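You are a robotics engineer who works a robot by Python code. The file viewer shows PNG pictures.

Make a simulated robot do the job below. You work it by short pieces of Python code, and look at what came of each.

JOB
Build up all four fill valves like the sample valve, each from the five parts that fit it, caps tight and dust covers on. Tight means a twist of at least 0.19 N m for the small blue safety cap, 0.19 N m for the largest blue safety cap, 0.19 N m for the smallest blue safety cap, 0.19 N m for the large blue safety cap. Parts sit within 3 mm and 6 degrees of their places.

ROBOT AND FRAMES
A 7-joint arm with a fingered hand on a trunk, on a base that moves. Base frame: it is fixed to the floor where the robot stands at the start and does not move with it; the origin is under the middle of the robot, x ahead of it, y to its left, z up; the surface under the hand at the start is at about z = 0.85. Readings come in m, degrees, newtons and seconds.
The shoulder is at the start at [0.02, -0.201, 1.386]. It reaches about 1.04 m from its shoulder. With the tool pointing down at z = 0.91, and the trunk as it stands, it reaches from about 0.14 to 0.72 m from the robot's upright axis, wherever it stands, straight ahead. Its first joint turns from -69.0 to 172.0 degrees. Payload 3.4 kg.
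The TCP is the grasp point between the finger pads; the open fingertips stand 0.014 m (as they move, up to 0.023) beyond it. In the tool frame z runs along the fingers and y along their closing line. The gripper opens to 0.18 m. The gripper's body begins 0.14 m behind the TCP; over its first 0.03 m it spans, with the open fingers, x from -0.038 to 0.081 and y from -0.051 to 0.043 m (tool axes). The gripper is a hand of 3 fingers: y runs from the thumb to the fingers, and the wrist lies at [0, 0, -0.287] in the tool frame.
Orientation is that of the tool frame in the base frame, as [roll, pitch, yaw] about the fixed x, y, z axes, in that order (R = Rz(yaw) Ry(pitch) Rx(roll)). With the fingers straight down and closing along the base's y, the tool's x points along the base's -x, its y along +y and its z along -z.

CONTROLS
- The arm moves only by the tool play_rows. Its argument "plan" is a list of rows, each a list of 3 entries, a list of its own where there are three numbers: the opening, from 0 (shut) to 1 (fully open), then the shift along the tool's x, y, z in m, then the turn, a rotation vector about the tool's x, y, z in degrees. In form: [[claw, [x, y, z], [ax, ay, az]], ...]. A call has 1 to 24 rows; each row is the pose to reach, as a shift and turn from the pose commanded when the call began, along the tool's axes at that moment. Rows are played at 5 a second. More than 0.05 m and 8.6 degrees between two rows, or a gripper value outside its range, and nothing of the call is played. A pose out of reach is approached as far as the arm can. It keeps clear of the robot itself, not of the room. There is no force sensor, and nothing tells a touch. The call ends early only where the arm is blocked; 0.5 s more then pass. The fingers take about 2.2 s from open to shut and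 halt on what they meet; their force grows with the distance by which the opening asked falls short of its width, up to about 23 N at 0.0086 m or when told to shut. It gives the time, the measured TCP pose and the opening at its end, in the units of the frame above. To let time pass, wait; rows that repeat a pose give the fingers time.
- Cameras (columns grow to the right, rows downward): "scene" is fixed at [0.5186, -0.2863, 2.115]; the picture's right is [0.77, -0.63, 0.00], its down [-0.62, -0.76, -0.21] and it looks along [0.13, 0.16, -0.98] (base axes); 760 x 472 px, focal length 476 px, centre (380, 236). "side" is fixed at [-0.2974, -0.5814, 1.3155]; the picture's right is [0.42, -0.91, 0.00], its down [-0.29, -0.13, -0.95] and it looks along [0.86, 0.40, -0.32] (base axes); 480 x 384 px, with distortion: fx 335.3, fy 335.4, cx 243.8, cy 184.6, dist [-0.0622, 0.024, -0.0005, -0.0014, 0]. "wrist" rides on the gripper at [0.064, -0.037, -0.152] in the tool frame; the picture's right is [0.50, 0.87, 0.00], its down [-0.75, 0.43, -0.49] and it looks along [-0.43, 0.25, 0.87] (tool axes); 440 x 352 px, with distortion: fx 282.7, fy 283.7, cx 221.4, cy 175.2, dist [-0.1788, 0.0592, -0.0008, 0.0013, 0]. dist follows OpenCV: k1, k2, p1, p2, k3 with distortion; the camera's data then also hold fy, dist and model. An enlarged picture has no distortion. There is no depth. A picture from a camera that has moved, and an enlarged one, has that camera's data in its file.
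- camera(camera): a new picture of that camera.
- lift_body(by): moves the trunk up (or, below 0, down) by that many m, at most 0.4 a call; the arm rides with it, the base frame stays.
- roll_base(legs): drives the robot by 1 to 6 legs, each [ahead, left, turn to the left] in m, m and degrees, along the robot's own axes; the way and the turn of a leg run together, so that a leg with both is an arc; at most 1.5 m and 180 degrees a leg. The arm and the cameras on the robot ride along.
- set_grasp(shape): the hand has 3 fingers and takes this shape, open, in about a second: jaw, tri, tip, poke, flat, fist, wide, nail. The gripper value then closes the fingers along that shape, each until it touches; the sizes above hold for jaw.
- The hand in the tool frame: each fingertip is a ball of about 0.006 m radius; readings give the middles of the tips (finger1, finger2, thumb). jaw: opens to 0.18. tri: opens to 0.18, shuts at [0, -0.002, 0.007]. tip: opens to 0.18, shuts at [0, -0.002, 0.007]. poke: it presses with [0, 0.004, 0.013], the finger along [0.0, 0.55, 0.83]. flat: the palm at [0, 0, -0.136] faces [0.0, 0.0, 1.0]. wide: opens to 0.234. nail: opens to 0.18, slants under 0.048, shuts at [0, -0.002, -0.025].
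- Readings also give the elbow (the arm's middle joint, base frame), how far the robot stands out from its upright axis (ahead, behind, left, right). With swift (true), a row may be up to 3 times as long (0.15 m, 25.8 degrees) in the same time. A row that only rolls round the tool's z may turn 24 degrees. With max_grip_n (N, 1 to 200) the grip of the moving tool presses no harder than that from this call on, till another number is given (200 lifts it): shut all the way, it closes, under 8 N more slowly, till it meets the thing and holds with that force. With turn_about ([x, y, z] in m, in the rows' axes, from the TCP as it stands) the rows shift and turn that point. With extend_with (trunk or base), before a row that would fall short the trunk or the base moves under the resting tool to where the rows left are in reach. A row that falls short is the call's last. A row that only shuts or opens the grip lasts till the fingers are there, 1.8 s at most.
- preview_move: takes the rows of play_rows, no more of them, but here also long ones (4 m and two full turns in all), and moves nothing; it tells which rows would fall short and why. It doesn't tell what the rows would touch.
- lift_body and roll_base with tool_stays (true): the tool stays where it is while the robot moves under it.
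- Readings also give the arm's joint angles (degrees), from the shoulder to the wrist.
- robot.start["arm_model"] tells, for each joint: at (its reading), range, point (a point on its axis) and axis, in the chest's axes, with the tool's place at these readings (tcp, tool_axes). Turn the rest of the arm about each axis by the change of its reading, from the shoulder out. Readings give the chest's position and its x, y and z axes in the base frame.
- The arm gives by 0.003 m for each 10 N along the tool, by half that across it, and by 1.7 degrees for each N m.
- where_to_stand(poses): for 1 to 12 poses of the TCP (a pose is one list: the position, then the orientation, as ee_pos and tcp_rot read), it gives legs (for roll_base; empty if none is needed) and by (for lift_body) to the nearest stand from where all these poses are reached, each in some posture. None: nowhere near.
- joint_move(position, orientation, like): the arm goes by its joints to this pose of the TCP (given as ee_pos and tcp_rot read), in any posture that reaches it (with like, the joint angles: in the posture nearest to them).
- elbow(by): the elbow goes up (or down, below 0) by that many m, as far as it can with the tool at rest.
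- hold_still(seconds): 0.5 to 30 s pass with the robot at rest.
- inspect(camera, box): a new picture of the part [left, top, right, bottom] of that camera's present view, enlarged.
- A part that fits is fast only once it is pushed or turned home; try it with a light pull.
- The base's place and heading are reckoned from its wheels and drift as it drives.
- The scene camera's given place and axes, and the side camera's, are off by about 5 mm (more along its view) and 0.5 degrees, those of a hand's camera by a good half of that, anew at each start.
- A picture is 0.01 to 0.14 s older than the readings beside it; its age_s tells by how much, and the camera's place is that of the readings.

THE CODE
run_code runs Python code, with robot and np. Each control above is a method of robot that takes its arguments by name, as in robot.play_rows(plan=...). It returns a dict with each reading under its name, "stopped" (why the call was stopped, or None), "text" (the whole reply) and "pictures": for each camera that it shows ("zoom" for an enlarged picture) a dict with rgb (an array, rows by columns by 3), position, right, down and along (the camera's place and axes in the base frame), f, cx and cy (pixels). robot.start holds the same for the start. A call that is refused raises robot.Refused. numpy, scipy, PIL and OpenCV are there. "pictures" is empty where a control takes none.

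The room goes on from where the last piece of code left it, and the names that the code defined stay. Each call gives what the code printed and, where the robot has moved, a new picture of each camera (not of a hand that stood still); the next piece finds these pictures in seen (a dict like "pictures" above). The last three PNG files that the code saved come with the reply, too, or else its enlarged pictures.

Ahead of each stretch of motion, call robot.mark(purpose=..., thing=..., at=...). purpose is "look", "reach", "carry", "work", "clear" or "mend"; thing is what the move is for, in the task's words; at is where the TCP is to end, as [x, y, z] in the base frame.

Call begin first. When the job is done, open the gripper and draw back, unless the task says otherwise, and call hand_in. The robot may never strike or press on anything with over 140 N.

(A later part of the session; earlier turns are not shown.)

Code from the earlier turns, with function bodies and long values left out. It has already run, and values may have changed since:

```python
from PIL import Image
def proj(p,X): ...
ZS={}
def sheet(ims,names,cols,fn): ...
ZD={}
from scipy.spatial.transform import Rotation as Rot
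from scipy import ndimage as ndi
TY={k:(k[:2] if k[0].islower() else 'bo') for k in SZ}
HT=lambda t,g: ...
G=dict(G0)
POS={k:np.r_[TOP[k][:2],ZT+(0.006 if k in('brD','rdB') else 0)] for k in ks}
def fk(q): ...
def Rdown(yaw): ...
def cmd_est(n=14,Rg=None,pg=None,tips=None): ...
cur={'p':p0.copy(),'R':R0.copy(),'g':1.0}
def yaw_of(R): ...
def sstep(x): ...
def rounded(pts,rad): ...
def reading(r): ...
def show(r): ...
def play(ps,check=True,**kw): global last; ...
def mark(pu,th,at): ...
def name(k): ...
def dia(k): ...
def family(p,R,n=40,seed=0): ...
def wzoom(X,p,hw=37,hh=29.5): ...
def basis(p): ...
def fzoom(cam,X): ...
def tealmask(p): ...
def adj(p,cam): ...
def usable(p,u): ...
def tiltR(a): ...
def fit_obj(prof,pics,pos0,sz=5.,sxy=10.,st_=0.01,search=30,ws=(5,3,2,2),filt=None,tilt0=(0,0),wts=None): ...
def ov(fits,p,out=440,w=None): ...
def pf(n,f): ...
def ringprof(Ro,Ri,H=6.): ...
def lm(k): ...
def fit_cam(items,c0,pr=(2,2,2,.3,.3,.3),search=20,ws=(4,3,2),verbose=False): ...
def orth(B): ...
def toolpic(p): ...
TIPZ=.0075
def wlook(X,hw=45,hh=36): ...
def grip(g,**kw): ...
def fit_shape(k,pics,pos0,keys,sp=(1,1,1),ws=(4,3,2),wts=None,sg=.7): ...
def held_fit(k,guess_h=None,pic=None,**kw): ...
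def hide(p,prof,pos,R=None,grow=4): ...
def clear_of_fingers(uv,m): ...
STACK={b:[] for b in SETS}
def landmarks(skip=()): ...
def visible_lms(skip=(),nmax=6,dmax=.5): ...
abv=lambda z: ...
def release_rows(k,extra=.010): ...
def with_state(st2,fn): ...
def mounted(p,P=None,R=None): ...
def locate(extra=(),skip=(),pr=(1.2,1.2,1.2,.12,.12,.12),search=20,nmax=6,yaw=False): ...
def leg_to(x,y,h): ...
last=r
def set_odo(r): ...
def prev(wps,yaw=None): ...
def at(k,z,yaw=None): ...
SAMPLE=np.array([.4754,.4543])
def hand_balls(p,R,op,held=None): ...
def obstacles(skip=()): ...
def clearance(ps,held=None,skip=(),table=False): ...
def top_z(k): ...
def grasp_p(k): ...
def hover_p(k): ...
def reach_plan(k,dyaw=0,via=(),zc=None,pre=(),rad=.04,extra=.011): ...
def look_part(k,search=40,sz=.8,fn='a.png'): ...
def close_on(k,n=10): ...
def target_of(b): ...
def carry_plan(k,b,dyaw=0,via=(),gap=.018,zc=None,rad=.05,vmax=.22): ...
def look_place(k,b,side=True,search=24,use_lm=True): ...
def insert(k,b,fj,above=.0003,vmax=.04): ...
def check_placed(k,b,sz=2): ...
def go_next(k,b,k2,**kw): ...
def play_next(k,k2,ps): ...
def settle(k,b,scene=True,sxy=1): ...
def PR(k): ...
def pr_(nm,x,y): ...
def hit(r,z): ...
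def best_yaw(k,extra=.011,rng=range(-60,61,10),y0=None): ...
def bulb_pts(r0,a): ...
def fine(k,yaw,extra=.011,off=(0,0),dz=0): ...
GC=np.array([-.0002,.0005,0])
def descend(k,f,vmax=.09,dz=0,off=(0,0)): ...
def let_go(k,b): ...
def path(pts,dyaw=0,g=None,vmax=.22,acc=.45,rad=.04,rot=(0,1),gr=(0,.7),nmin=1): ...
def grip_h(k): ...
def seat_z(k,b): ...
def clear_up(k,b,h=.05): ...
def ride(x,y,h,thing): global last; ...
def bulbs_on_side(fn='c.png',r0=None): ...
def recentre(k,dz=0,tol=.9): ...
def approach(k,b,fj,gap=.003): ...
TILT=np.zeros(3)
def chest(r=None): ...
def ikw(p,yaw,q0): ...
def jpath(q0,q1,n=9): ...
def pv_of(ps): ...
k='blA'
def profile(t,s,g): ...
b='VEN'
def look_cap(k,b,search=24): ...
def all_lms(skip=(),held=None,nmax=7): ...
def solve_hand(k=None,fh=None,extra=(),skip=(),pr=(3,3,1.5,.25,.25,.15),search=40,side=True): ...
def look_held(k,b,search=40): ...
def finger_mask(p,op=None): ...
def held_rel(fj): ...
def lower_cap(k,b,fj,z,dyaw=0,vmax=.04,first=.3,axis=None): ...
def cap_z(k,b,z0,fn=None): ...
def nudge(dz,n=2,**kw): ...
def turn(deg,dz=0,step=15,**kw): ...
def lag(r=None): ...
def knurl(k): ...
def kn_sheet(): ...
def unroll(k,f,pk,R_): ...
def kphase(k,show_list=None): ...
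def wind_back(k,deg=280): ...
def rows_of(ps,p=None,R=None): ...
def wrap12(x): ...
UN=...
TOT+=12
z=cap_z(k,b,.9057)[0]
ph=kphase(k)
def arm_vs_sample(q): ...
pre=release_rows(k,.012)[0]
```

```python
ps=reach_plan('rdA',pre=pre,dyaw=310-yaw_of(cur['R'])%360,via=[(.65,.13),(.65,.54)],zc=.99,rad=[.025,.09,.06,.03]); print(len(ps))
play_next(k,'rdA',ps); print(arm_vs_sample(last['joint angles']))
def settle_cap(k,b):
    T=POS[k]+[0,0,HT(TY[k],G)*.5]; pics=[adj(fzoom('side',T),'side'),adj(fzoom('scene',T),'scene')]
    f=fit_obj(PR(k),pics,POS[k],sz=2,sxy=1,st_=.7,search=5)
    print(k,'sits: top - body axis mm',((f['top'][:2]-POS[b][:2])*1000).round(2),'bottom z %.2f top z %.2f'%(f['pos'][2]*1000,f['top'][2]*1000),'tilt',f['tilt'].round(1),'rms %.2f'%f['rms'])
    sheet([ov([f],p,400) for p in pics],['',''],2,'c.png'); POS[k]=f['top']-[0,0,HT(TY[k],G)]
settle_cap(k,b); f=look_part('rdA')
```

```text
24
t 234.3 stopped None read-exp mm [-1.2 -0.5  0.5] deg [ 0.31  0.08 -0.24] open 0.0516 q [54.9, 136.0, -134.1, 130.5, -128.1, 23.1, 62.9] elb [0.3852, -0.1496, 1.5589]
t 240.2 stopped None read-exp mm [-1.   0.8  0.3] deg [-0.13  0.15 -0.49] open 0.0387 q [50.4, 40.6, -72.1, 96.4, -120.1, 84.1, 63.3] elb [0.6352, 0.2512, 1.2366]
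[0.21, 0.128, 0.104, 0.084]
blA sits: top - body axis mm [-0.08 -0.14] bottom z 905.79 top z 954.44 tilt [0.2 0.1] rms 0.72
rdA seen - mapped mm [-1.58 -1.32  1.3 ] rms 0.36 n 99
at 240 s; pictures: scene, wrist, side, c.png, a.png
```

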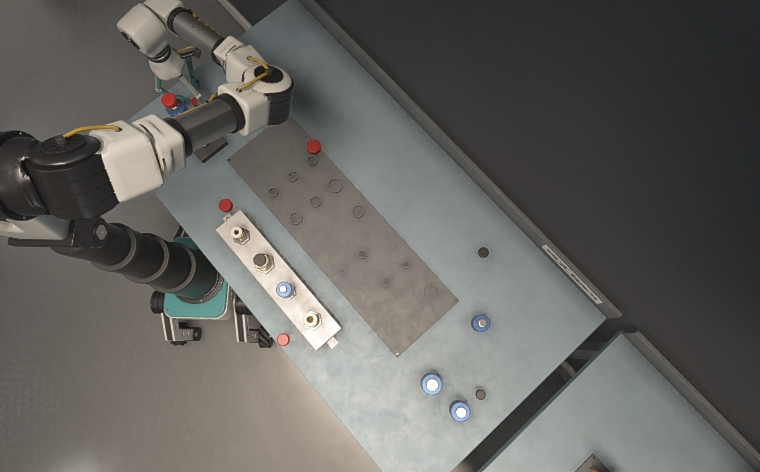

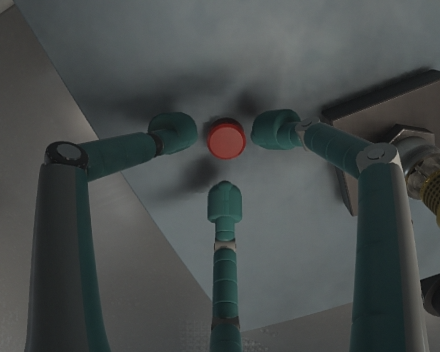

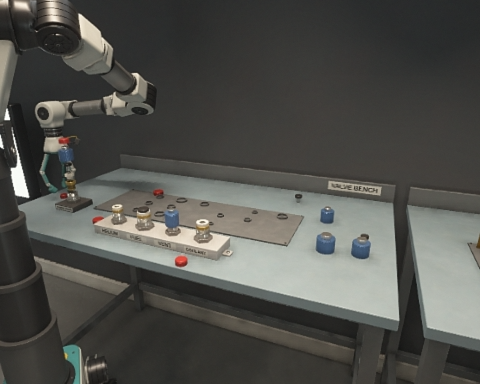

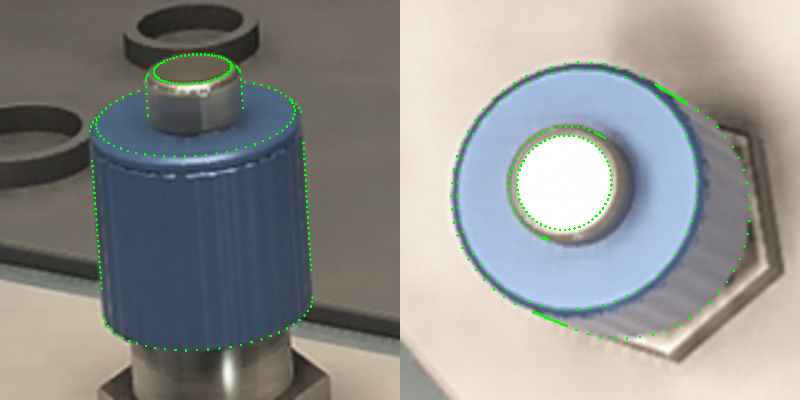

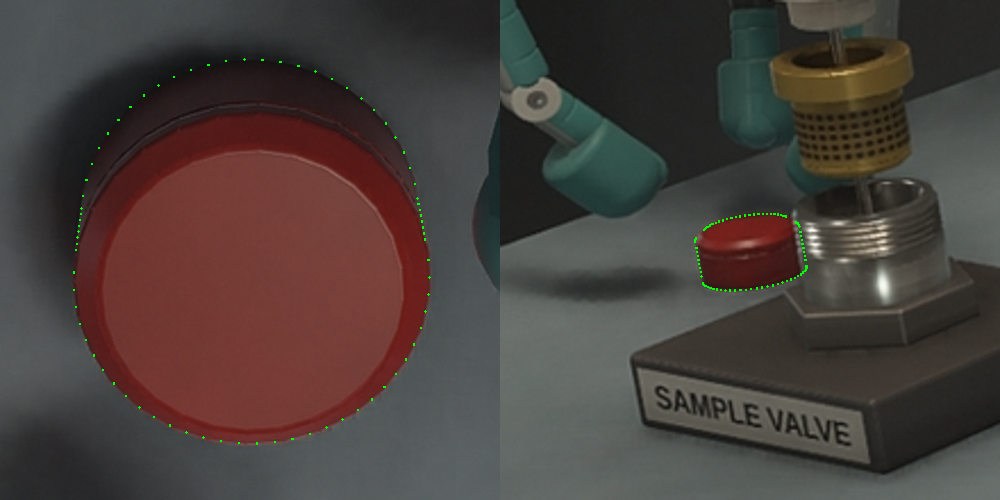

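```python
_profile6=profile
def profile(t,s,g):
    P,c,l=_profile6(t,s,g)
    if t=='rd': c=[1,-2,3]
    return P,c,l
k='rdA'; pw=f['pics'][0]; G['rdC']=2.05; G['rdR']=13.9
f=fit_obj(PR(k),[pw],POS[k],sz=.6,search=30); print((f['pos']-POS[k])*1000,f['rms'])
pics=[pw,adj(ZD['rdD'],'side'),adj(ZS['rdA'],'scene')]
gg,fs=fit_shape(k,[pw,adj(ZS['rdA'],'scene')],np.array([f['pos'],POS[k]]),['rdC','rdH'],sp=np.array([(1,1,1),(.2,.2,.1)]),sg=.3); G.update(gg)
f=fit_obj(PR(k),[pw],POS[k],sz=.6,search=30); print((f['pos']-POS[k])*1000,f['rms'])
c0=cur['p'].copy(); cur['p']=cur['p']-(f['pos']-POS[k]); bulbs_on_side(); cur['p']=c0
ov([f],pw,500).save('a.png')
```

```text
[-2.71153144 -1.03041783 -1.50039323] 0.7544096855255817
{'rdC': 2.21, 'rdH': 14.88} [[0.44, -0.14, 1.07], [0.06, 0.11, 0.01]] rms 0.547307076915144
[-2.19259015 -1.18462663 -0.24451385] 0.4668450419732547
at 240 s; pictures: c.png, a.png
```

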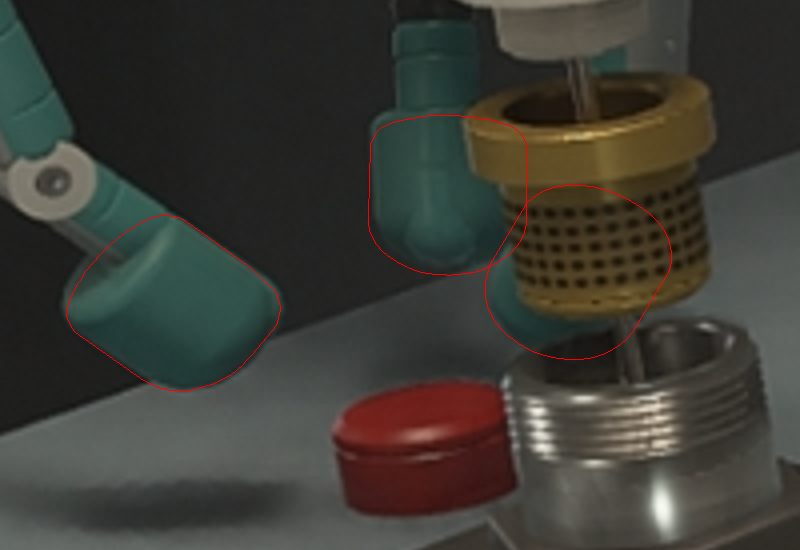

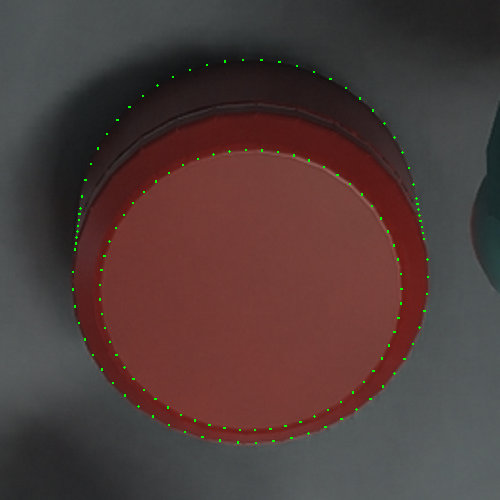

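```python
try: f=descend(k,f,vmax=.05,dz=-.0004)
except RuntimeError as ex: print(ex); raise
print(last['fingertips']); bulbs_on_side()
close_on(k,12)
pk=wlook(POS[k]+[0,0,.009]); fh=fit_obj(PR(k),[pk],POS[k],sz=1,sxy=2,st_=2,search=20); pf('held',fh); print((cur['R'].T@(fh['top']-cur['p'])*1000).round(2)); ov([fh],pk,600,w=200).save('a.png')
```

```text
clear table 0.0 rdA 5.5 samplebase 24.1 sample 59.1
t 241.6 stopped None read-exp mm [-0.4 -0.8  1.3] deg [-0.13  0.15 -0.39] open 0.0387 q [48.6, 39.8, -72.9, 94.1, -121.7, 81.7, 62.5] elb [0.6292, 0.2526, 1.2262]
at the grasp: seen - expected [-0.21  0.6  -0.12] rms 0.54 n 189
[[0.0212, 0.0118, 0.0075], [-0.0234, 0.0134, 0.0069], [0.0002, -0.0274, 0.0066]]
t 242.7 stopped None read-exp mm [-0.2 -0.9  1.2] deg [-0.13  0.15 -0.49] open 0.0245 q [48.6, 39.8, -72.9, 94.1, -121.7, 81.6, 62.5] elb [0.6292, 0.2526, 1.2262]
tips [[0.0146, 0.0089, 0.007], [-0.0162, 0.0095, 0.0066], [-0.0007, -0.0159, 0.006]]
held pos [521.64 574.11 849.93] tilt [ 0.99 -0.25] rms 0.45 n 152
[-0.26  1.51  3.4 ]
at 243 s; pictures: scene, wrist, side, c.png, a.png
```

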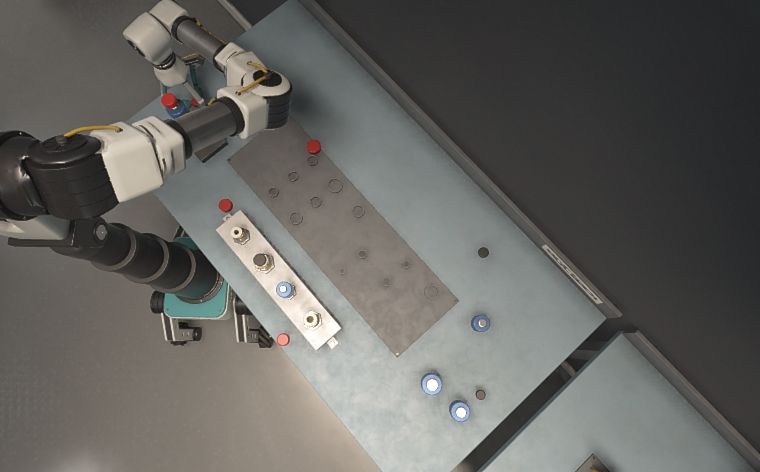

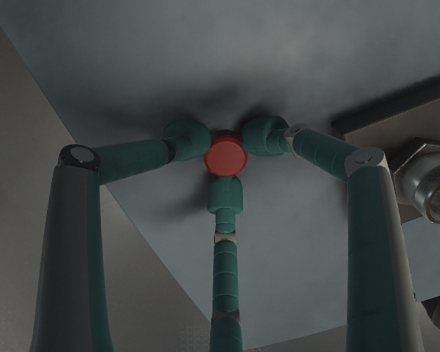

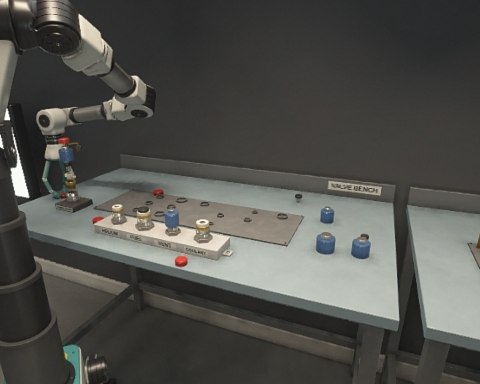

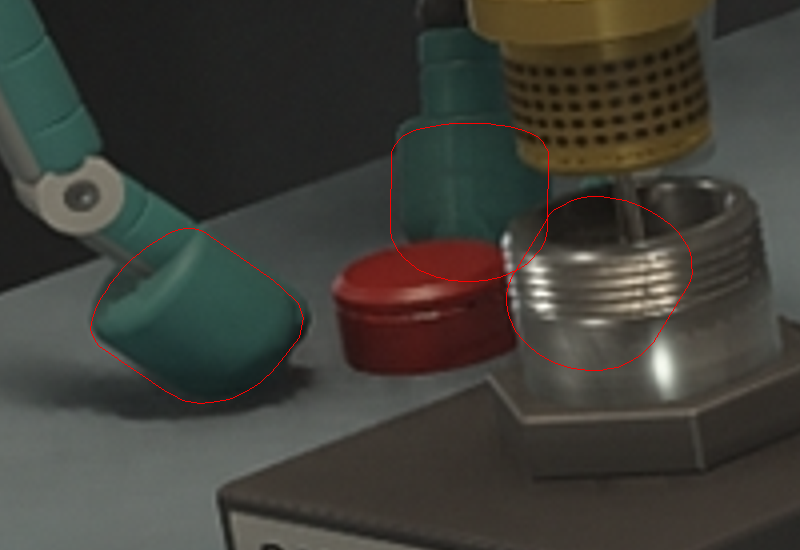

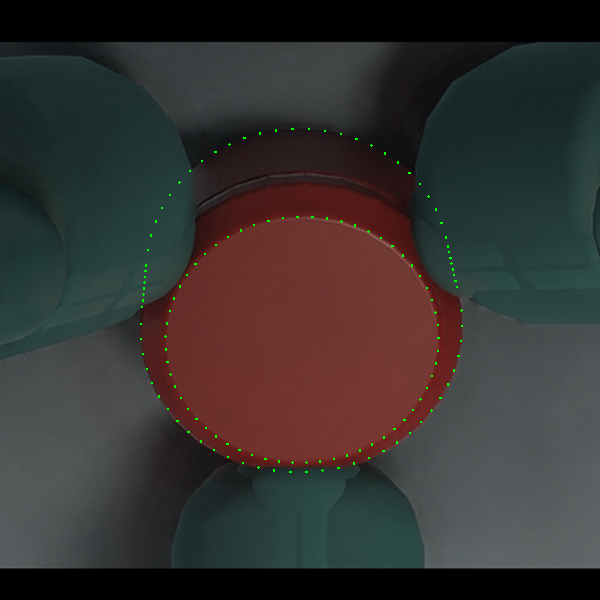

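```python
import inspect as _ins
print(k,b,yaw_of(cur['R']),cur['g'])
for dy in (0,-5):
    ps=carry_plan(k,b,dyaw=dy,via=[(0.62,0.545,.93),(0.635,0.40,.97),(0.58,0.10,1.0)],gap=.012,zc=None)
    print(pv_of(ps))
print(ps[-1][0])
q=np.array(last['joint angles'])
for p,R,g in ps[::2]:
    q,e,P=ikw(p,yaw_of(R),q); print(p.round(3),q.round(0),arm_vs_sample(q))
```

```text
rdA VEN -50.000000000000014 0
23 rows; clear VEN 12 samplebase 26 sample 43
every row is in reach
23 rows; clear VEN 12 samplebase 26 sample 43
every row is in reach
[ 0.4077409  -0.03666851  0.98544401]
[0.523 0.575 0.877] [  49.   41.  -73.   95. -121.   82.   62.] [0.209, 0.124, 0.095, 0.069]
[0.523 0.575 0.942] [  53.   43.  -70.  101. -117.   88.   64.] [0.227, 0.152, 0.134, 0.114]
[0.575 0.559 0.961] [  53.   48.  -66.   99. -115.   89.   57.] [0.253, 0.19, 0.171, 0.135]
[0.623 0.498 0.944] [  49.   57.  -65.  100. -113.   83.   50.] [0.296, 0.242, 0.19, 0.126]
[0.63  0.416 0.964] [  46.   71.  -65.  109. -109.   79.   49.] [0.342, 0.312, 0.208, 0.144]
[0.622 0.332 0.976] [  42.   85.  -67.  118. -105.   70.   47.] [0.368, 0.383, 0.234, 0.176]
[0.607 0.249 0.985] [  39.   99.  -72.  124. -103.   59.   43.] [0.37, 0.451, 0.276, 0.223]
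[0.592 0.165 0.993] [  38.  113.  -81.  127. -101.   47.   34.] [0.37, 0.514, 0.337, 0.283]
[0.555 0.09  0.998] [  36.  124.  -92.  130. -100.   35.   25.] [0.37, 0.56, 0.394, 0.338]
[0.494 0.031 0.999] [  34.  131. -105.  133. -107.   24.   23.] [0.37, 0.589, 0.434, 0.384]
[ 0.429 -0.02   0.998] [  36.  136. -119.  134. -117.   15.   21.] [0.37, 0.615, 0.478, 0.434]
[ 0.408 -0.037  0.985] [  40.  137. -126.  133. -121.   15.   21.] [0.37, 0.62, 0.49, 0.448]
at 243 s; pictures: scene, wrist, side
```

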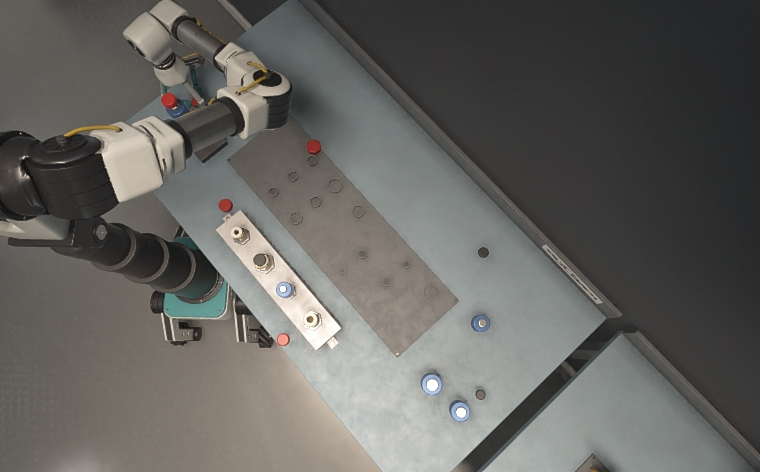

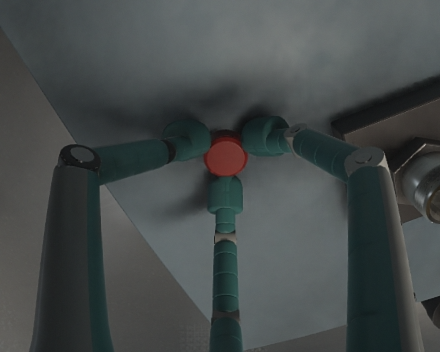

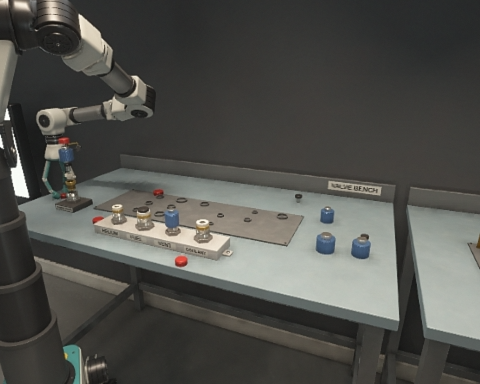

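```python
hv=np.r_[POS['blA'][:2],top_z('blA')+.012+grip_h(k)+TIPZ]-cur['R']@GC
pts=[np.r_[cur['p'][:2],.925],[0.62,0.535,.965],[0.64,0.36,.99],[0.59,0.10,1.005],np.r_[hv[:2],1.005],hv]
ps=path(pts,dyaw=-5,rad=[.03,.06,.08,.08,.015],rot=(.15,.92),vmax=.24)
print(len(ps),clearance(ps,held=k)[1],pv_of(ps))
mark('carry',name(k),hv); play(ps)
print(last['fingertips'])
fj=look_held(k,b)
```

```text
20 VEN 12 samplebase 26 sample 43 every row is in reach
t 247.4 stopped None read-exp mm [-4.2 -2.  -0.6] deg [-0.03  0.22 -0.09] open 0.0257 q [42.8, 140.2, -127.1, 134.6, -120.4, 17.6, 18.1] elb [0.383, -0.1224, 1.6213]
[[0.0151, 0.0076, 0.0071], [-0.0148, 0.0101, 0.0067], [-0.0005, -0.0174, 0.0064]]
held top in tool [0.32 0.67 3.36] rms 0.51 n 150
landmarks ['whB', 'r5', 'bkA', 'rdC', 'rdD'] [0.8, 1.0, 0.7, 0.7, 0.7, 0.7] hand shift [-3.73 -2.16 -0.91 -0.13  0.24  0.1 ]
bottom - target [-4.1  -2.55 11.68] top [-3.68 -2.63 26.56] tilt [0.32 1.62] bottom z 966.12
at 247 s; pictures: scene, wrist, side, b.png, a.png
```

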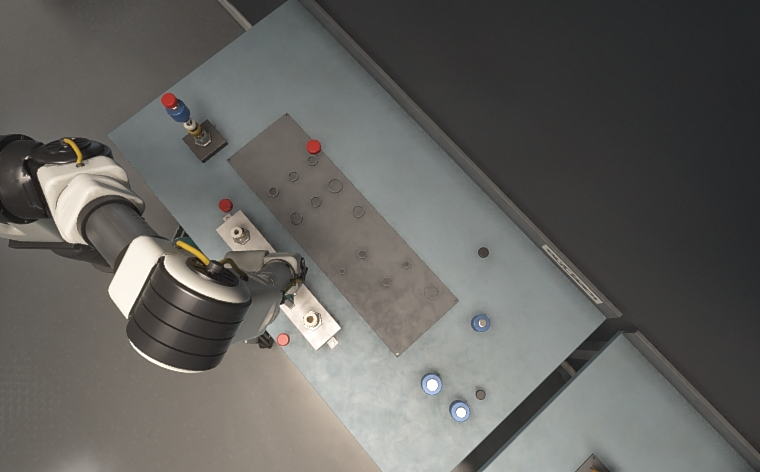

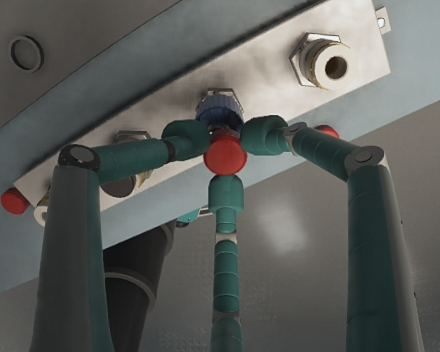

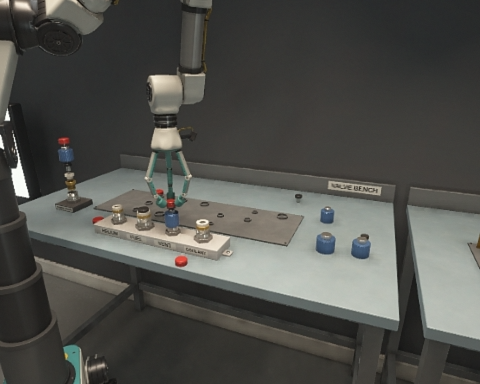

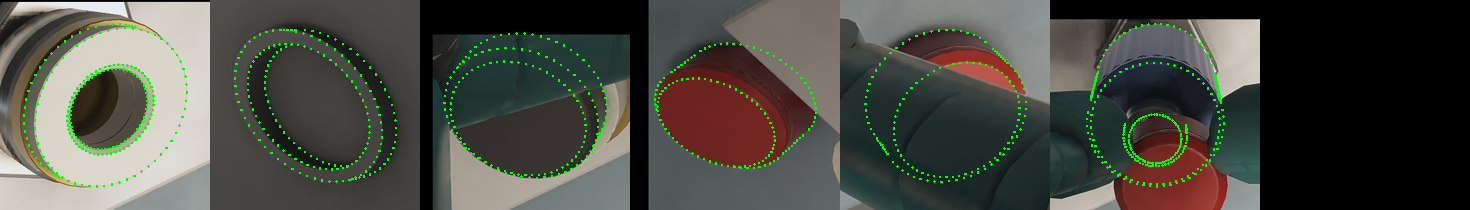

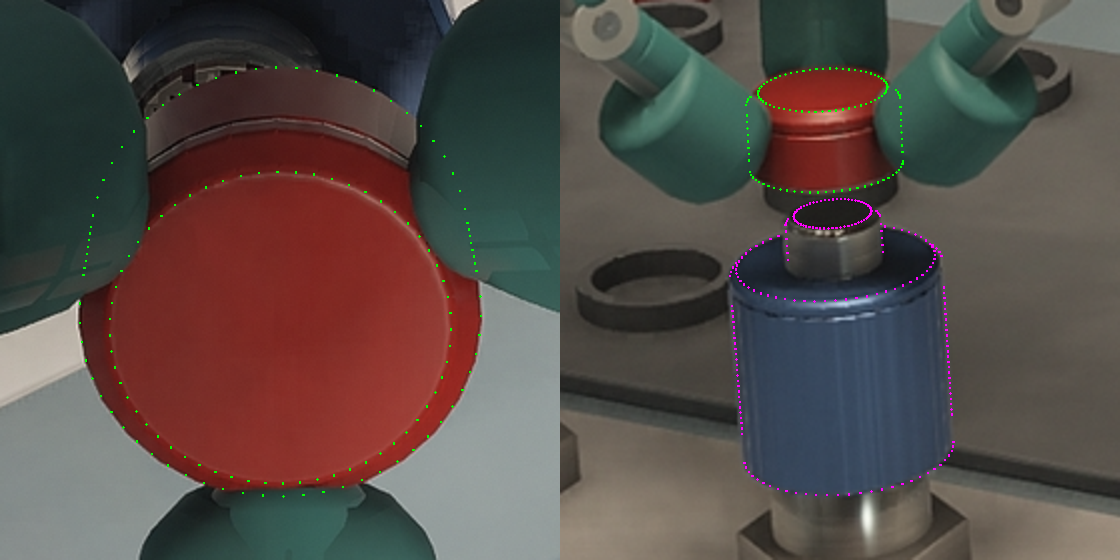

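```python
def lower_lvl(k,b,fj,z,axis=None,gain=.85,vmax=.04,first=.5):
    """lower the held cap or cover on to the axis, levelling it on the way"""
    global TILT
    mid,bot=held_rel(fj); y0=yaw_of(cur['R'])
    t0=Rot.from_matrix(cur['R']@Rdown(y0).T).as_rotvec()
    TILT=t0-gain*np.radians([fj['tilt'][0],fj['tilt'][1],0])
    R=cur['dR']@Rot.from_rotvec(TILT).as_matrix()@Rdown(y0)
    ax=POS[b][:2] if axis is None else axis
    tg=np.r_[ax-(R@mid)[:2],z-(R@bot)[2]]; d=tg-cur['p']; print('move',(d*1000).round(2),'tilt',np.degrees(TILT).round(2))
    mark('carry',name(k),tg); play(path([np.r_[tg[:2],cur['p'][2]+d[2]*first],tg],rad=.003,vmax=vmax,acc=.12))
lower_lvl(k,b,fj,top_z('blA')+.002,axis=POS['blA'][:2])
fj=look_held(k,b,search=20)
```

```text
move [ 3.64  2.64 -9.67] tilt [-0.28 -1.37  0.  ]
t 249.6 stopped None read-exp mm [0.6 1.8 1.2] deg [ 0.11  0.4  -0.39] open 0.0257 q [46.2, 140.0, -127.7, 135.1, -125.5, 20.3, 23.2] elb [0.3784, -0.1312, 1.6046]
held top in tool [0.25 0.46 3.17] rms 0.45 n 152
landmarks ['whB', 'r5', 'bkA', 'rdC'] [0.7, 1.0, 0.7, 0.7, 0.7] hand shift [ 1.73  1.46  0.53 -0.02  0.42 -0.23]
bottom - target [1.87 1.75 2.64] top [ 1.82  1.66 17.52] tilt [ 0.31 -0.17] bottom z 957.08
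at 250 s; pictures: scene, wrist, side, b.png, a.png
```

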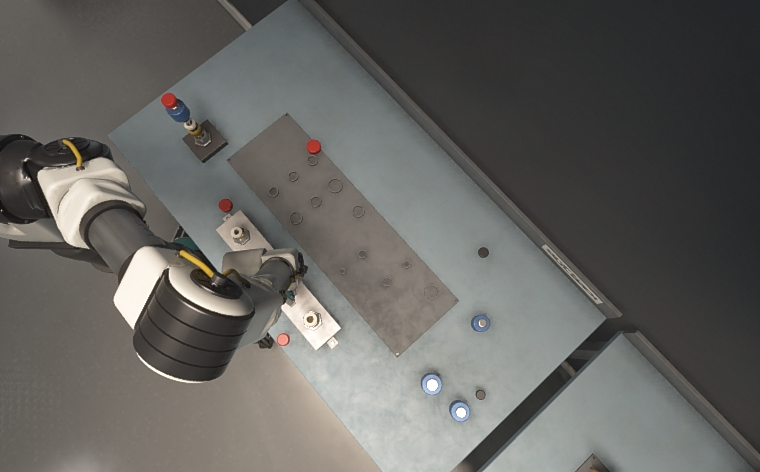

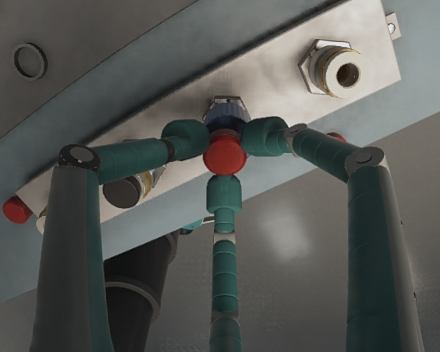

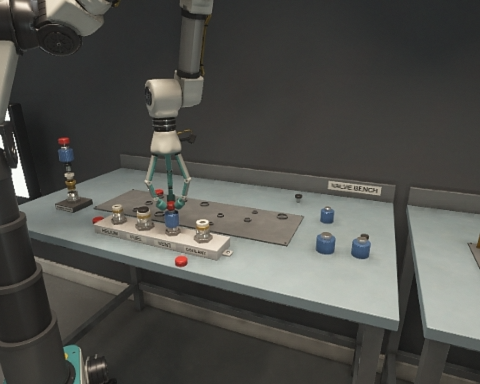

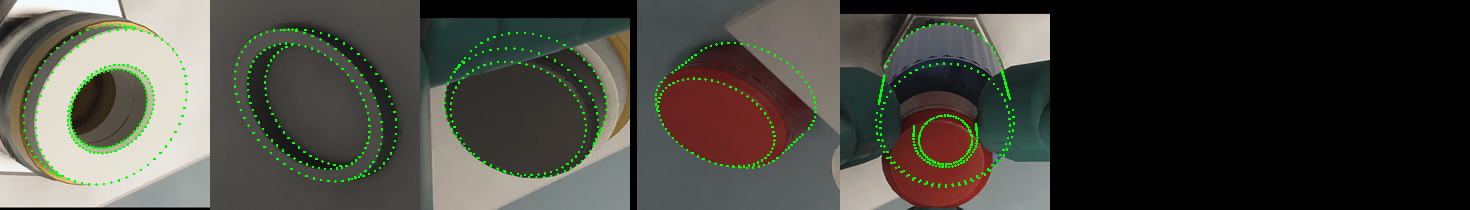

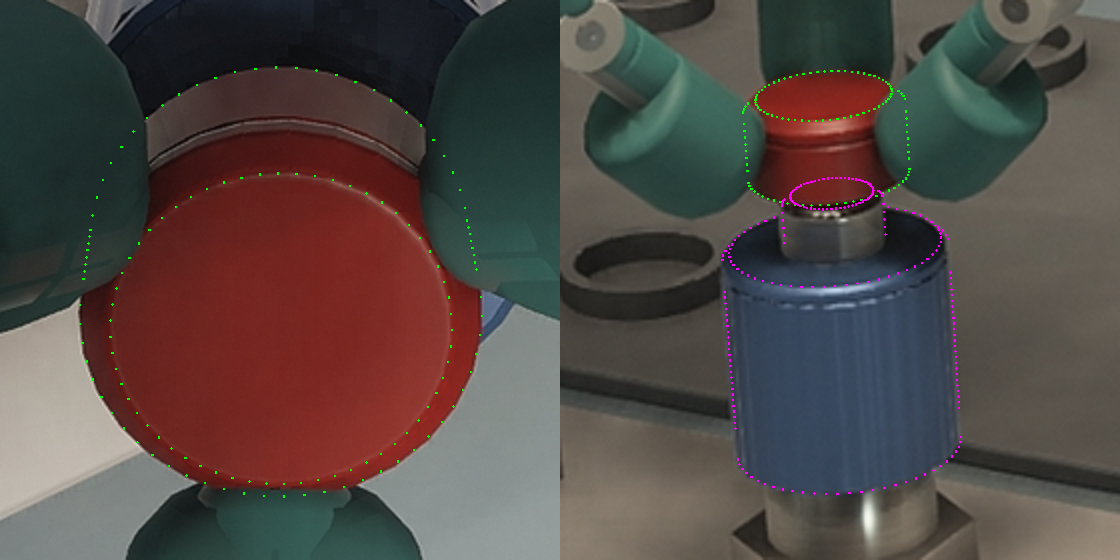

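```python
lower_lvl(k,b,fj,top_z('blA')+.0002,axis=POS['blA'][:2],gain=0,first=.3)
fj=look_held(k,b,search=14)
```

```text
move [-1.86 -1.72 -2.44] tilt [-0.28 -1.37  0.01]
t 250.6 stopped None read-exp mm [-1.2 -0.5  0.5] deg [ 0.22  0.23 -0.48] open 0.0244 q [46.9, 140.0, -128.5, 134.9, -126.2, 20.5, 23.3] elb [0.3783, -0.1343, 1.6024]
held top in tool [0.63 0.38 3.3 ] rms 0.40 n 145
landmarks ['whB', 'r5', 'bkA', 'rdC'] [0.7, 1.0, 0.7, 0.8, 0.7] hand shift [-0.01  0.86 -0.06 -0.01  0.38 -0.22]
bottom - target [0.17 0.59 0.22] top [ 0.34  0.51 15.11] tilt [0.3  0.63] bottom z 954.67
at 251 s; pictures: scene, wrist, side, b.png, a.png
```

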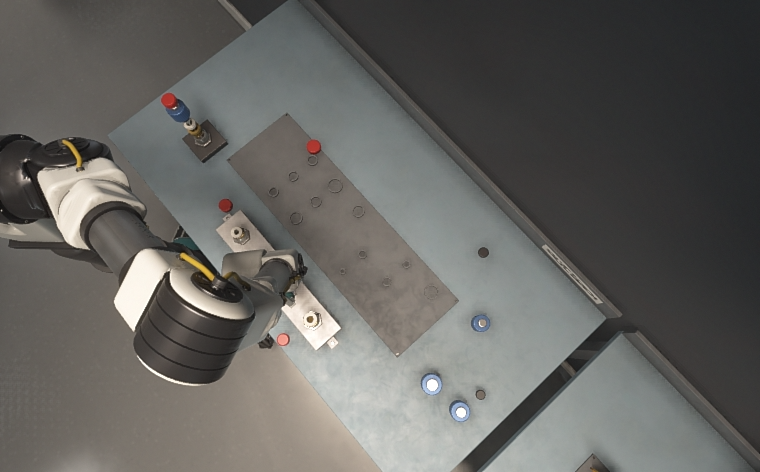

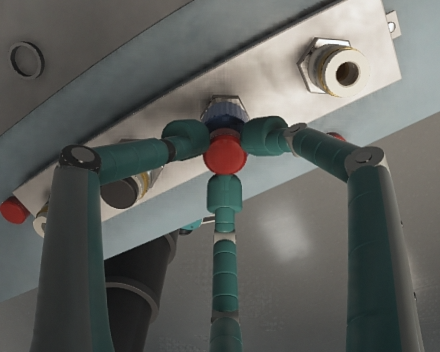

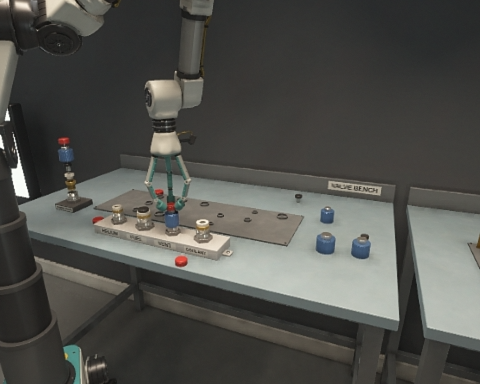

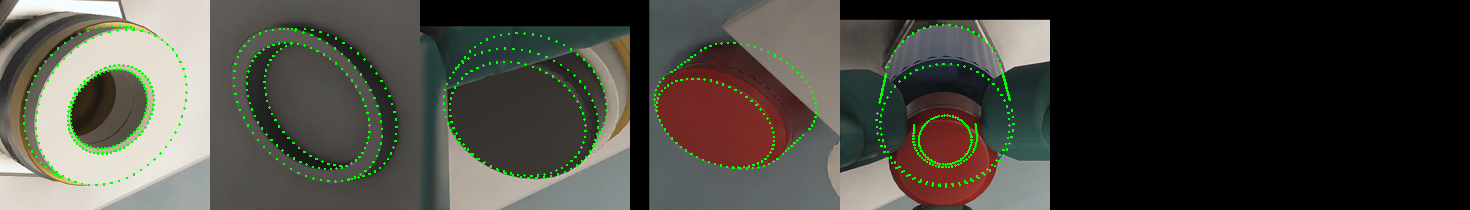

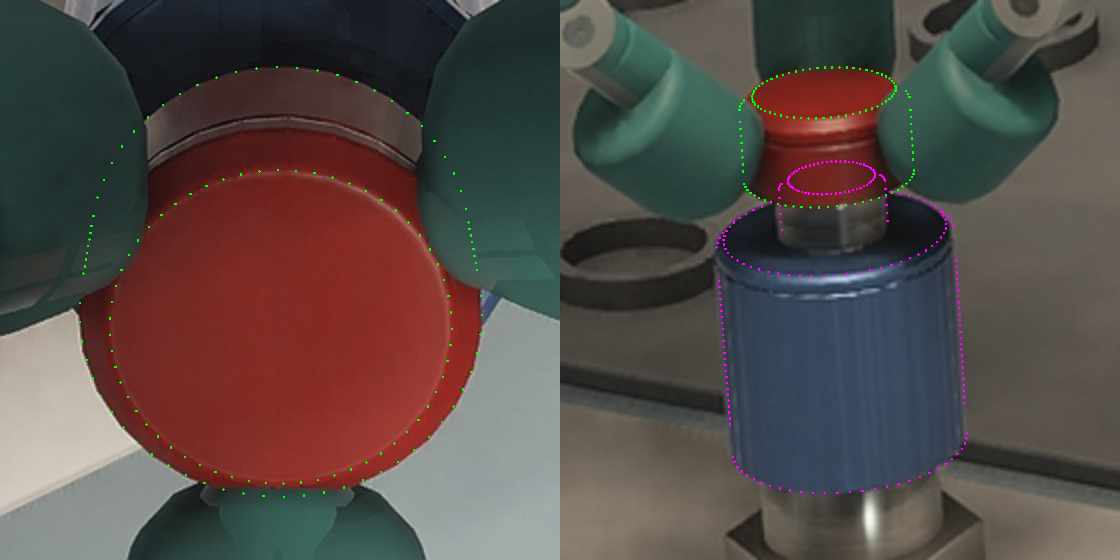

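```python
def red_z(k,b,z0,fn='c.png'):
    P0=np.r_[POS[STACK[b][3]][:2],z0]; zd=adj(fzoom('side',P0+[0,0,.004]),'side')
    f=fit_obj(PR(k),[zd],P0,sz=3,sxy=.3,st_=.5,search=10,ws=(3,2,2))
    fb=dict(prof=PR(STACK[b][3]),pos=POS[STACK[b][3]],R=np.eye(3))
    if fn: ov([f,fb],zd,640,w=130).save(fn)
    print('cover bottom z %.2f top z %.2f'%(f['pos'][2]*1000,f['top'][2]*1000),'lat',((f['pos']-P0)[:2]*1000).round(2),'tilt',f['tilt'].round(1),'rms %.2f n %d'%(f['rms'],f['n']))
    return f['pos'][2]
z_free=last['ee_pos'][2]; zc0=cur['p'][2]
tg=cur['p']+[-.0002,-.0004,.9446-.003-fj['pos'][2]]
mark('work',name(k),tg); play(path([tg],vmax=.025,acc=.1))
print('commanded',(cur['p'][2]-zc0)*1000,'read',(last['ee_pos'][2]-z_free)*1000,last['fingertips'])
red_z(k,b,.9455)
```

```text
t 251.8 stopped None read-exp mm [-0.8  0.2  2.2] deg [ 0.22  0.23 -0.38] open 0.0248 q [49.8, 139.3, -130.3, 133.8, -127.7, 21.6, 23.9] elb [0.3726, -0.143, 1.5896]
commanded -13.067352533566723 read -11.500000000000066 [[0.0154, 0.0082, 0.0063], [-0.0142, 0.0079, 0.0062], [-0.0001, -0.0167, 0.0066]]
cover bottom z 942.55 top z 957.44 lat [-0.06  0.01] tilt [-0.1  0.1] rms 0.62 n 53
at 252 s; pictures: scene, wrist, side, c.png
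```

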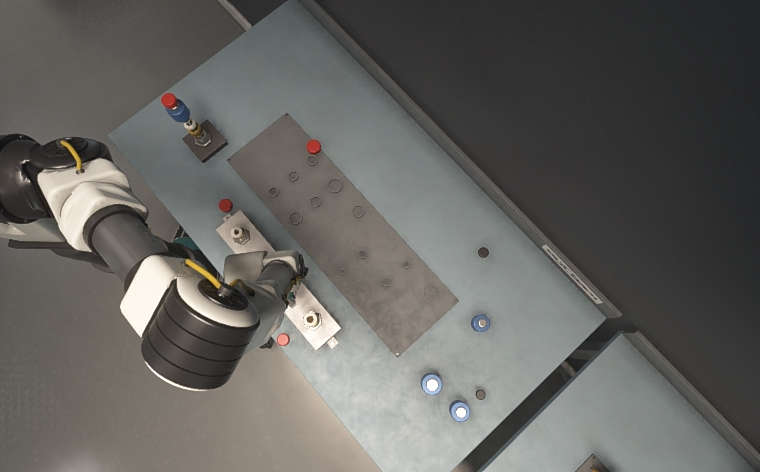

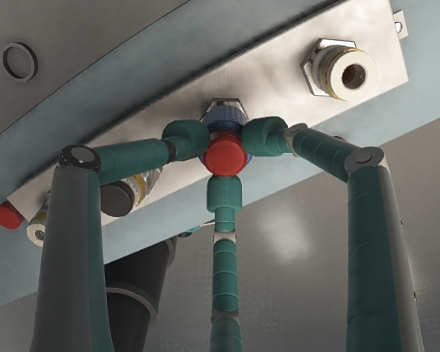

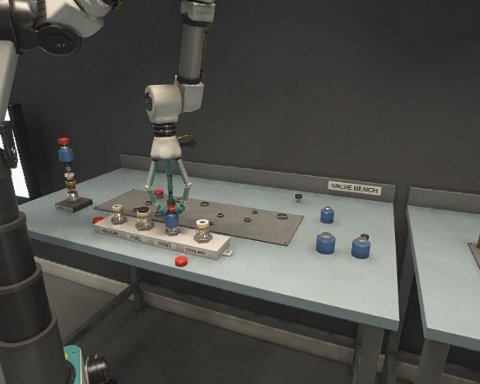

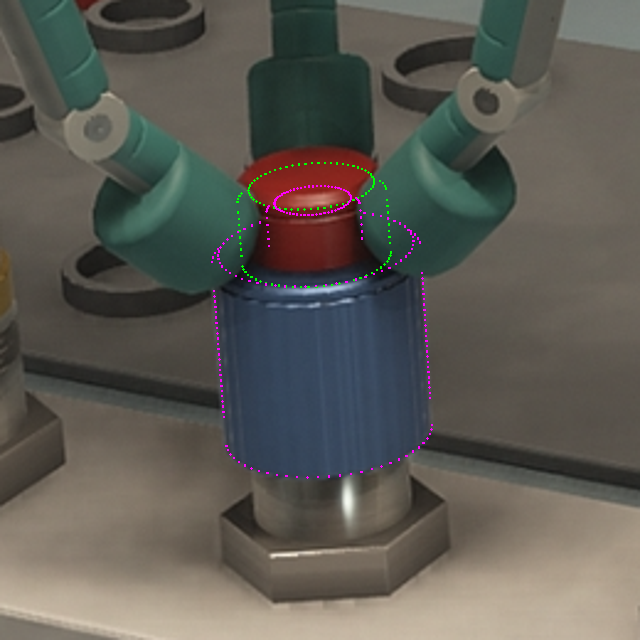

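```python
def red_z(k,b,z0,fn='c.png'):
    cb=STACK[b][3]; P0=np.r_[POS[cb][:2],z0]; zd=adj(fzoom('side',P0+[0,0,.004]),'side')
    I=zd['rgb'].astype(float); red=(I[...,0]-np.maximum(I[...,1],I[...,2]))/(I.sum(2)+30)
    # the top far edge and the bottom near edge along the axis
    vw=POS[cb][:2]-zd['position'][:2]; vw/=np.linalg.norm(vw); Rr=dia(k)/2; Hh=HT('rd',G)
    zs=np.arange(.935,.975,.0001)
    def edge(off,rising):
        P=np.c_[np.tile(POS[cb][:2]+vw*off,(len(zs),1)),zs]; sd=np.array([-vw[1],vw[0],0])
        v=np.mean([ndi.map_coordinates(red,proj(zd,P+sd*s)[:,::-1].T,order=1) for s in np.linspace(-.002,.002,7)],0)
        on=np.where(v>.5*np.percentile(v,85))[0]; return zs[on[0] if rising else on[-1]]
    zb=edge(-Rr,True); zt=edge(Rr-G['rdC']/1000*.6,False)
    f=fit_obj(PR(k),[zd],np.r_[P0[:2],zb],sz=1.,sxy=.3,st_=.5,search=0,ws=(2,2))
    fb=dict(prof=PR(cb),pos=POS[cb],R=np.eye(3))
    if fn: ov([f,fb],zd,640,w=130).save(fn)
    print('red from %.2f to %.2f | fit bottom z %.2f'%(zb*1000,zt*1000,f['pos'][2]*1000),'lat',((f['pos']-P0)[:2]*1000).round(2),'tilt',f['tilt'].round(1),'rms %.2f n %d'%(f['rms'],f['n']))
    return f['pos'][2]
red_z(k,b,.946)
Hh=HT('rd',G); P0=cur['p']+cur['R']@GC-[0,0,TIPZ+grip_h(k)]
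pk=wlook(P0+[0,0,Hh*.6],48,38); fh=fit_obj(PR(k),[pk],P0,sz=1.5,sxy=2,st_=1.5,search=24); print('held top in tool',(cur['R'].T@(fh['top']-cur['p'])*1000).round(2),'rms %.2f n %d'%(fh['rms'],fh['n']))
zs_=fzoom('side',np.r_[SAMPLE,1.07]); Image.fromarray(zs_['rgb']).resize((960,768),Image.BICUBIC).save('a.png')
```

```text
red from 946.30 to 960.30 | fit bottom z 945.75 lat [-0.01  0.22] tilt [ 0.8 -0.1] rms 0.54 n 72
held top in tool [0.67 0.41 1.11] rms 0.46 n 150
at 252 s; pictures: c.png, a.png
```

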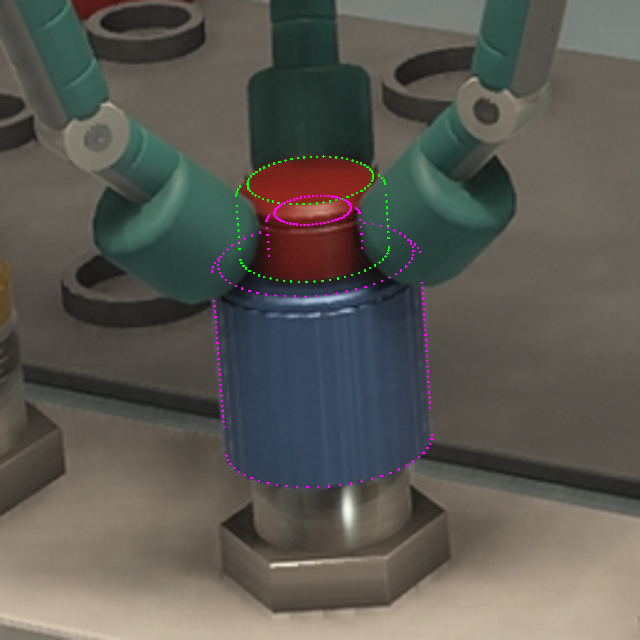

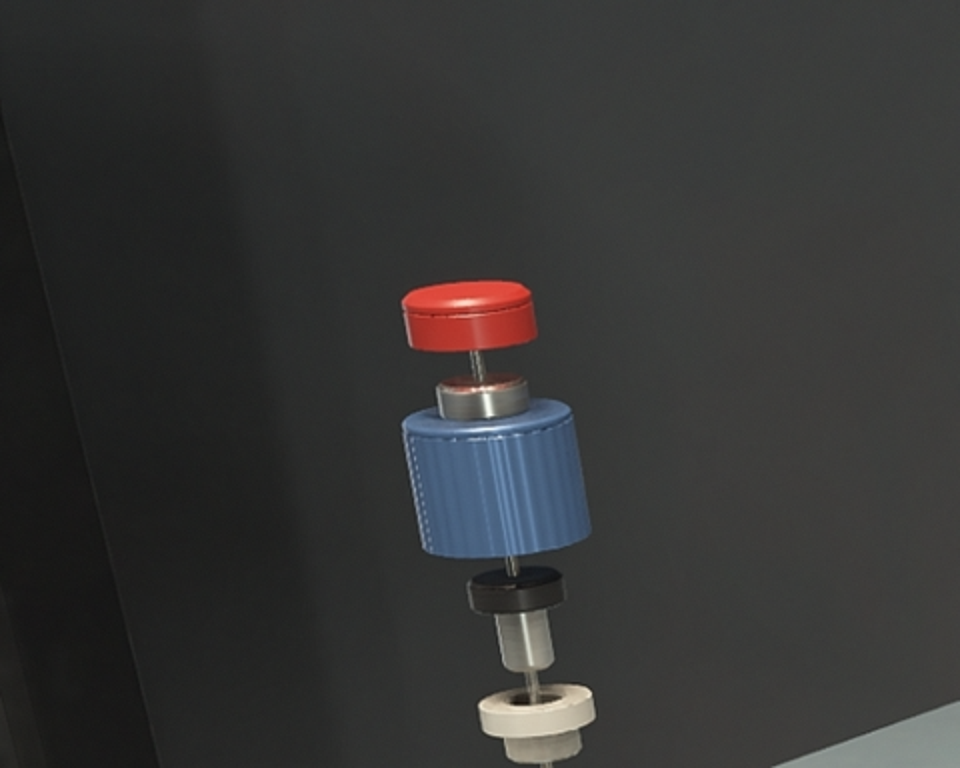

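```python
def held_top(k):
    Hh=HT(TY[k],G); P0=cur['p']+cur['R']@GC-[0,0,TIPZ+grip_h(k)]
    pk=wlook(P0+[0,0,Hh*.6],48,38); fh=fit_obj(PR(k),[pk],P0,sz=1.5,sxy=2,st_=1.5,search=24); t=cur['R'].T@(fh['top']-cur['p'])*1000
    print('held top in tool',t.round(2),'rms %.2f n %d'%(fh['rms'],fh['n'])); return t
mark('work',name(k),cur['p']+[0,0,-.004]); nudge(-.004,n=3,max_grip_n=22)
print('commanded',(cur['p'][2]-zc0)*1000,'read',(last['ee_pos'][2]-z_free)*1000,last['fingertips'])
red_z(k,b,.946); held_top(k)
```

```text
t 252.8 stopped None read-exp mm [-0.4 -0.7  3.4] deg [ 0.22  0.23 -0.48] open 0.025 q [50.1, 138.6, -130.6, 133.6, -128.9, 21.7, 25.5] elb [0.3768, -0.1434, 1.5885]
commanded -17.067352533566726 read -14.29999999999998 [[0.0142, 0.0095, 0.0057], [-0.0133, 0.0076, 0.0066], [0.0001, -0.016, 0.0064]]
red from 945.30 to 959.20 | fit bottom z 944.61 lat [-0.04  0.13] tilt [ 0.2 -0.2] rms 0.44 n 63
held top in tool [0.75 0.52 0.16] rms 0.50 n 128
at 253 s; pictures: scene, wrist, side, c.png
```

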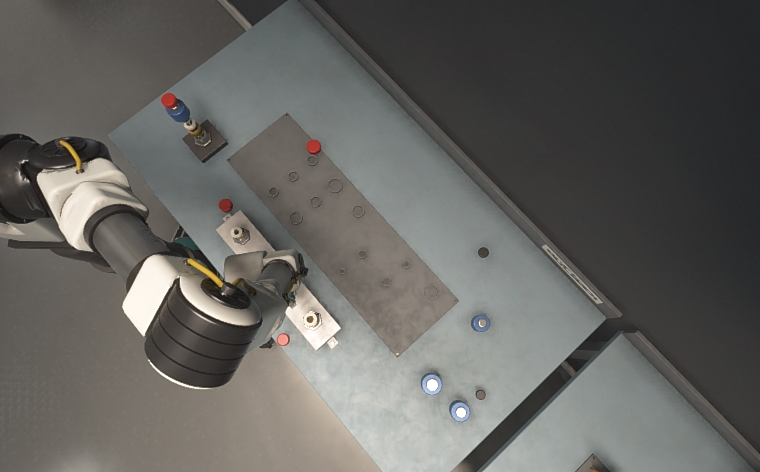

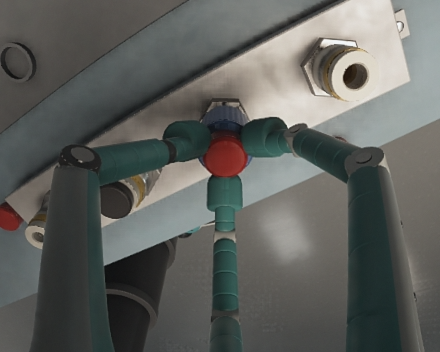

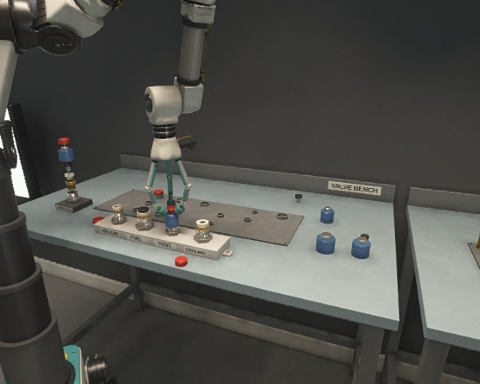

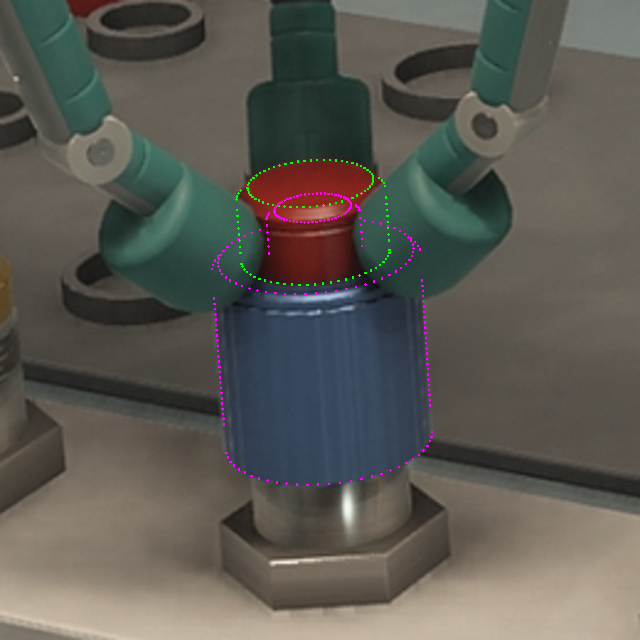

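```python
mark('work',name(k),cur['p']+[0,0,.005]); nudge(.005,n=3)
print('commanded',(cur['p'][2]-zc0)*1000,'read',(last['ee_pos'][2]-z_free)*1000,last['fingertips'])
red_z(k,b,.946); held_top(k)
```

```text
t 253.7 stopped None read-exp mm [-1.3 -0.1 -1.2] deg [ 0.22  0.23 -0.48] open 0.0249 q [49.7, 138.6, -130.3, 133.8, -128.7, 21.6, 25.4] elb [0.3783, -0.1401, 1.5896]
commanded -12.067352533566723 read -13.900000000000023 [[0.0142, 0.0095, 0.0057], [-0.0133, 0.0076, 0.0066], [0.0001, -0.016, 0.0064]]
red from 945.30 to 959.20 | fit bottom z 944.62 lat [-0.   0.1] tilt [ 0.4 -0.1] rms 0.54 n 69
held top in tool [0.89 0.42 0.13] rms 0.51 n 147
at 254 s; pictures: scene, wrist, side, c.png
```

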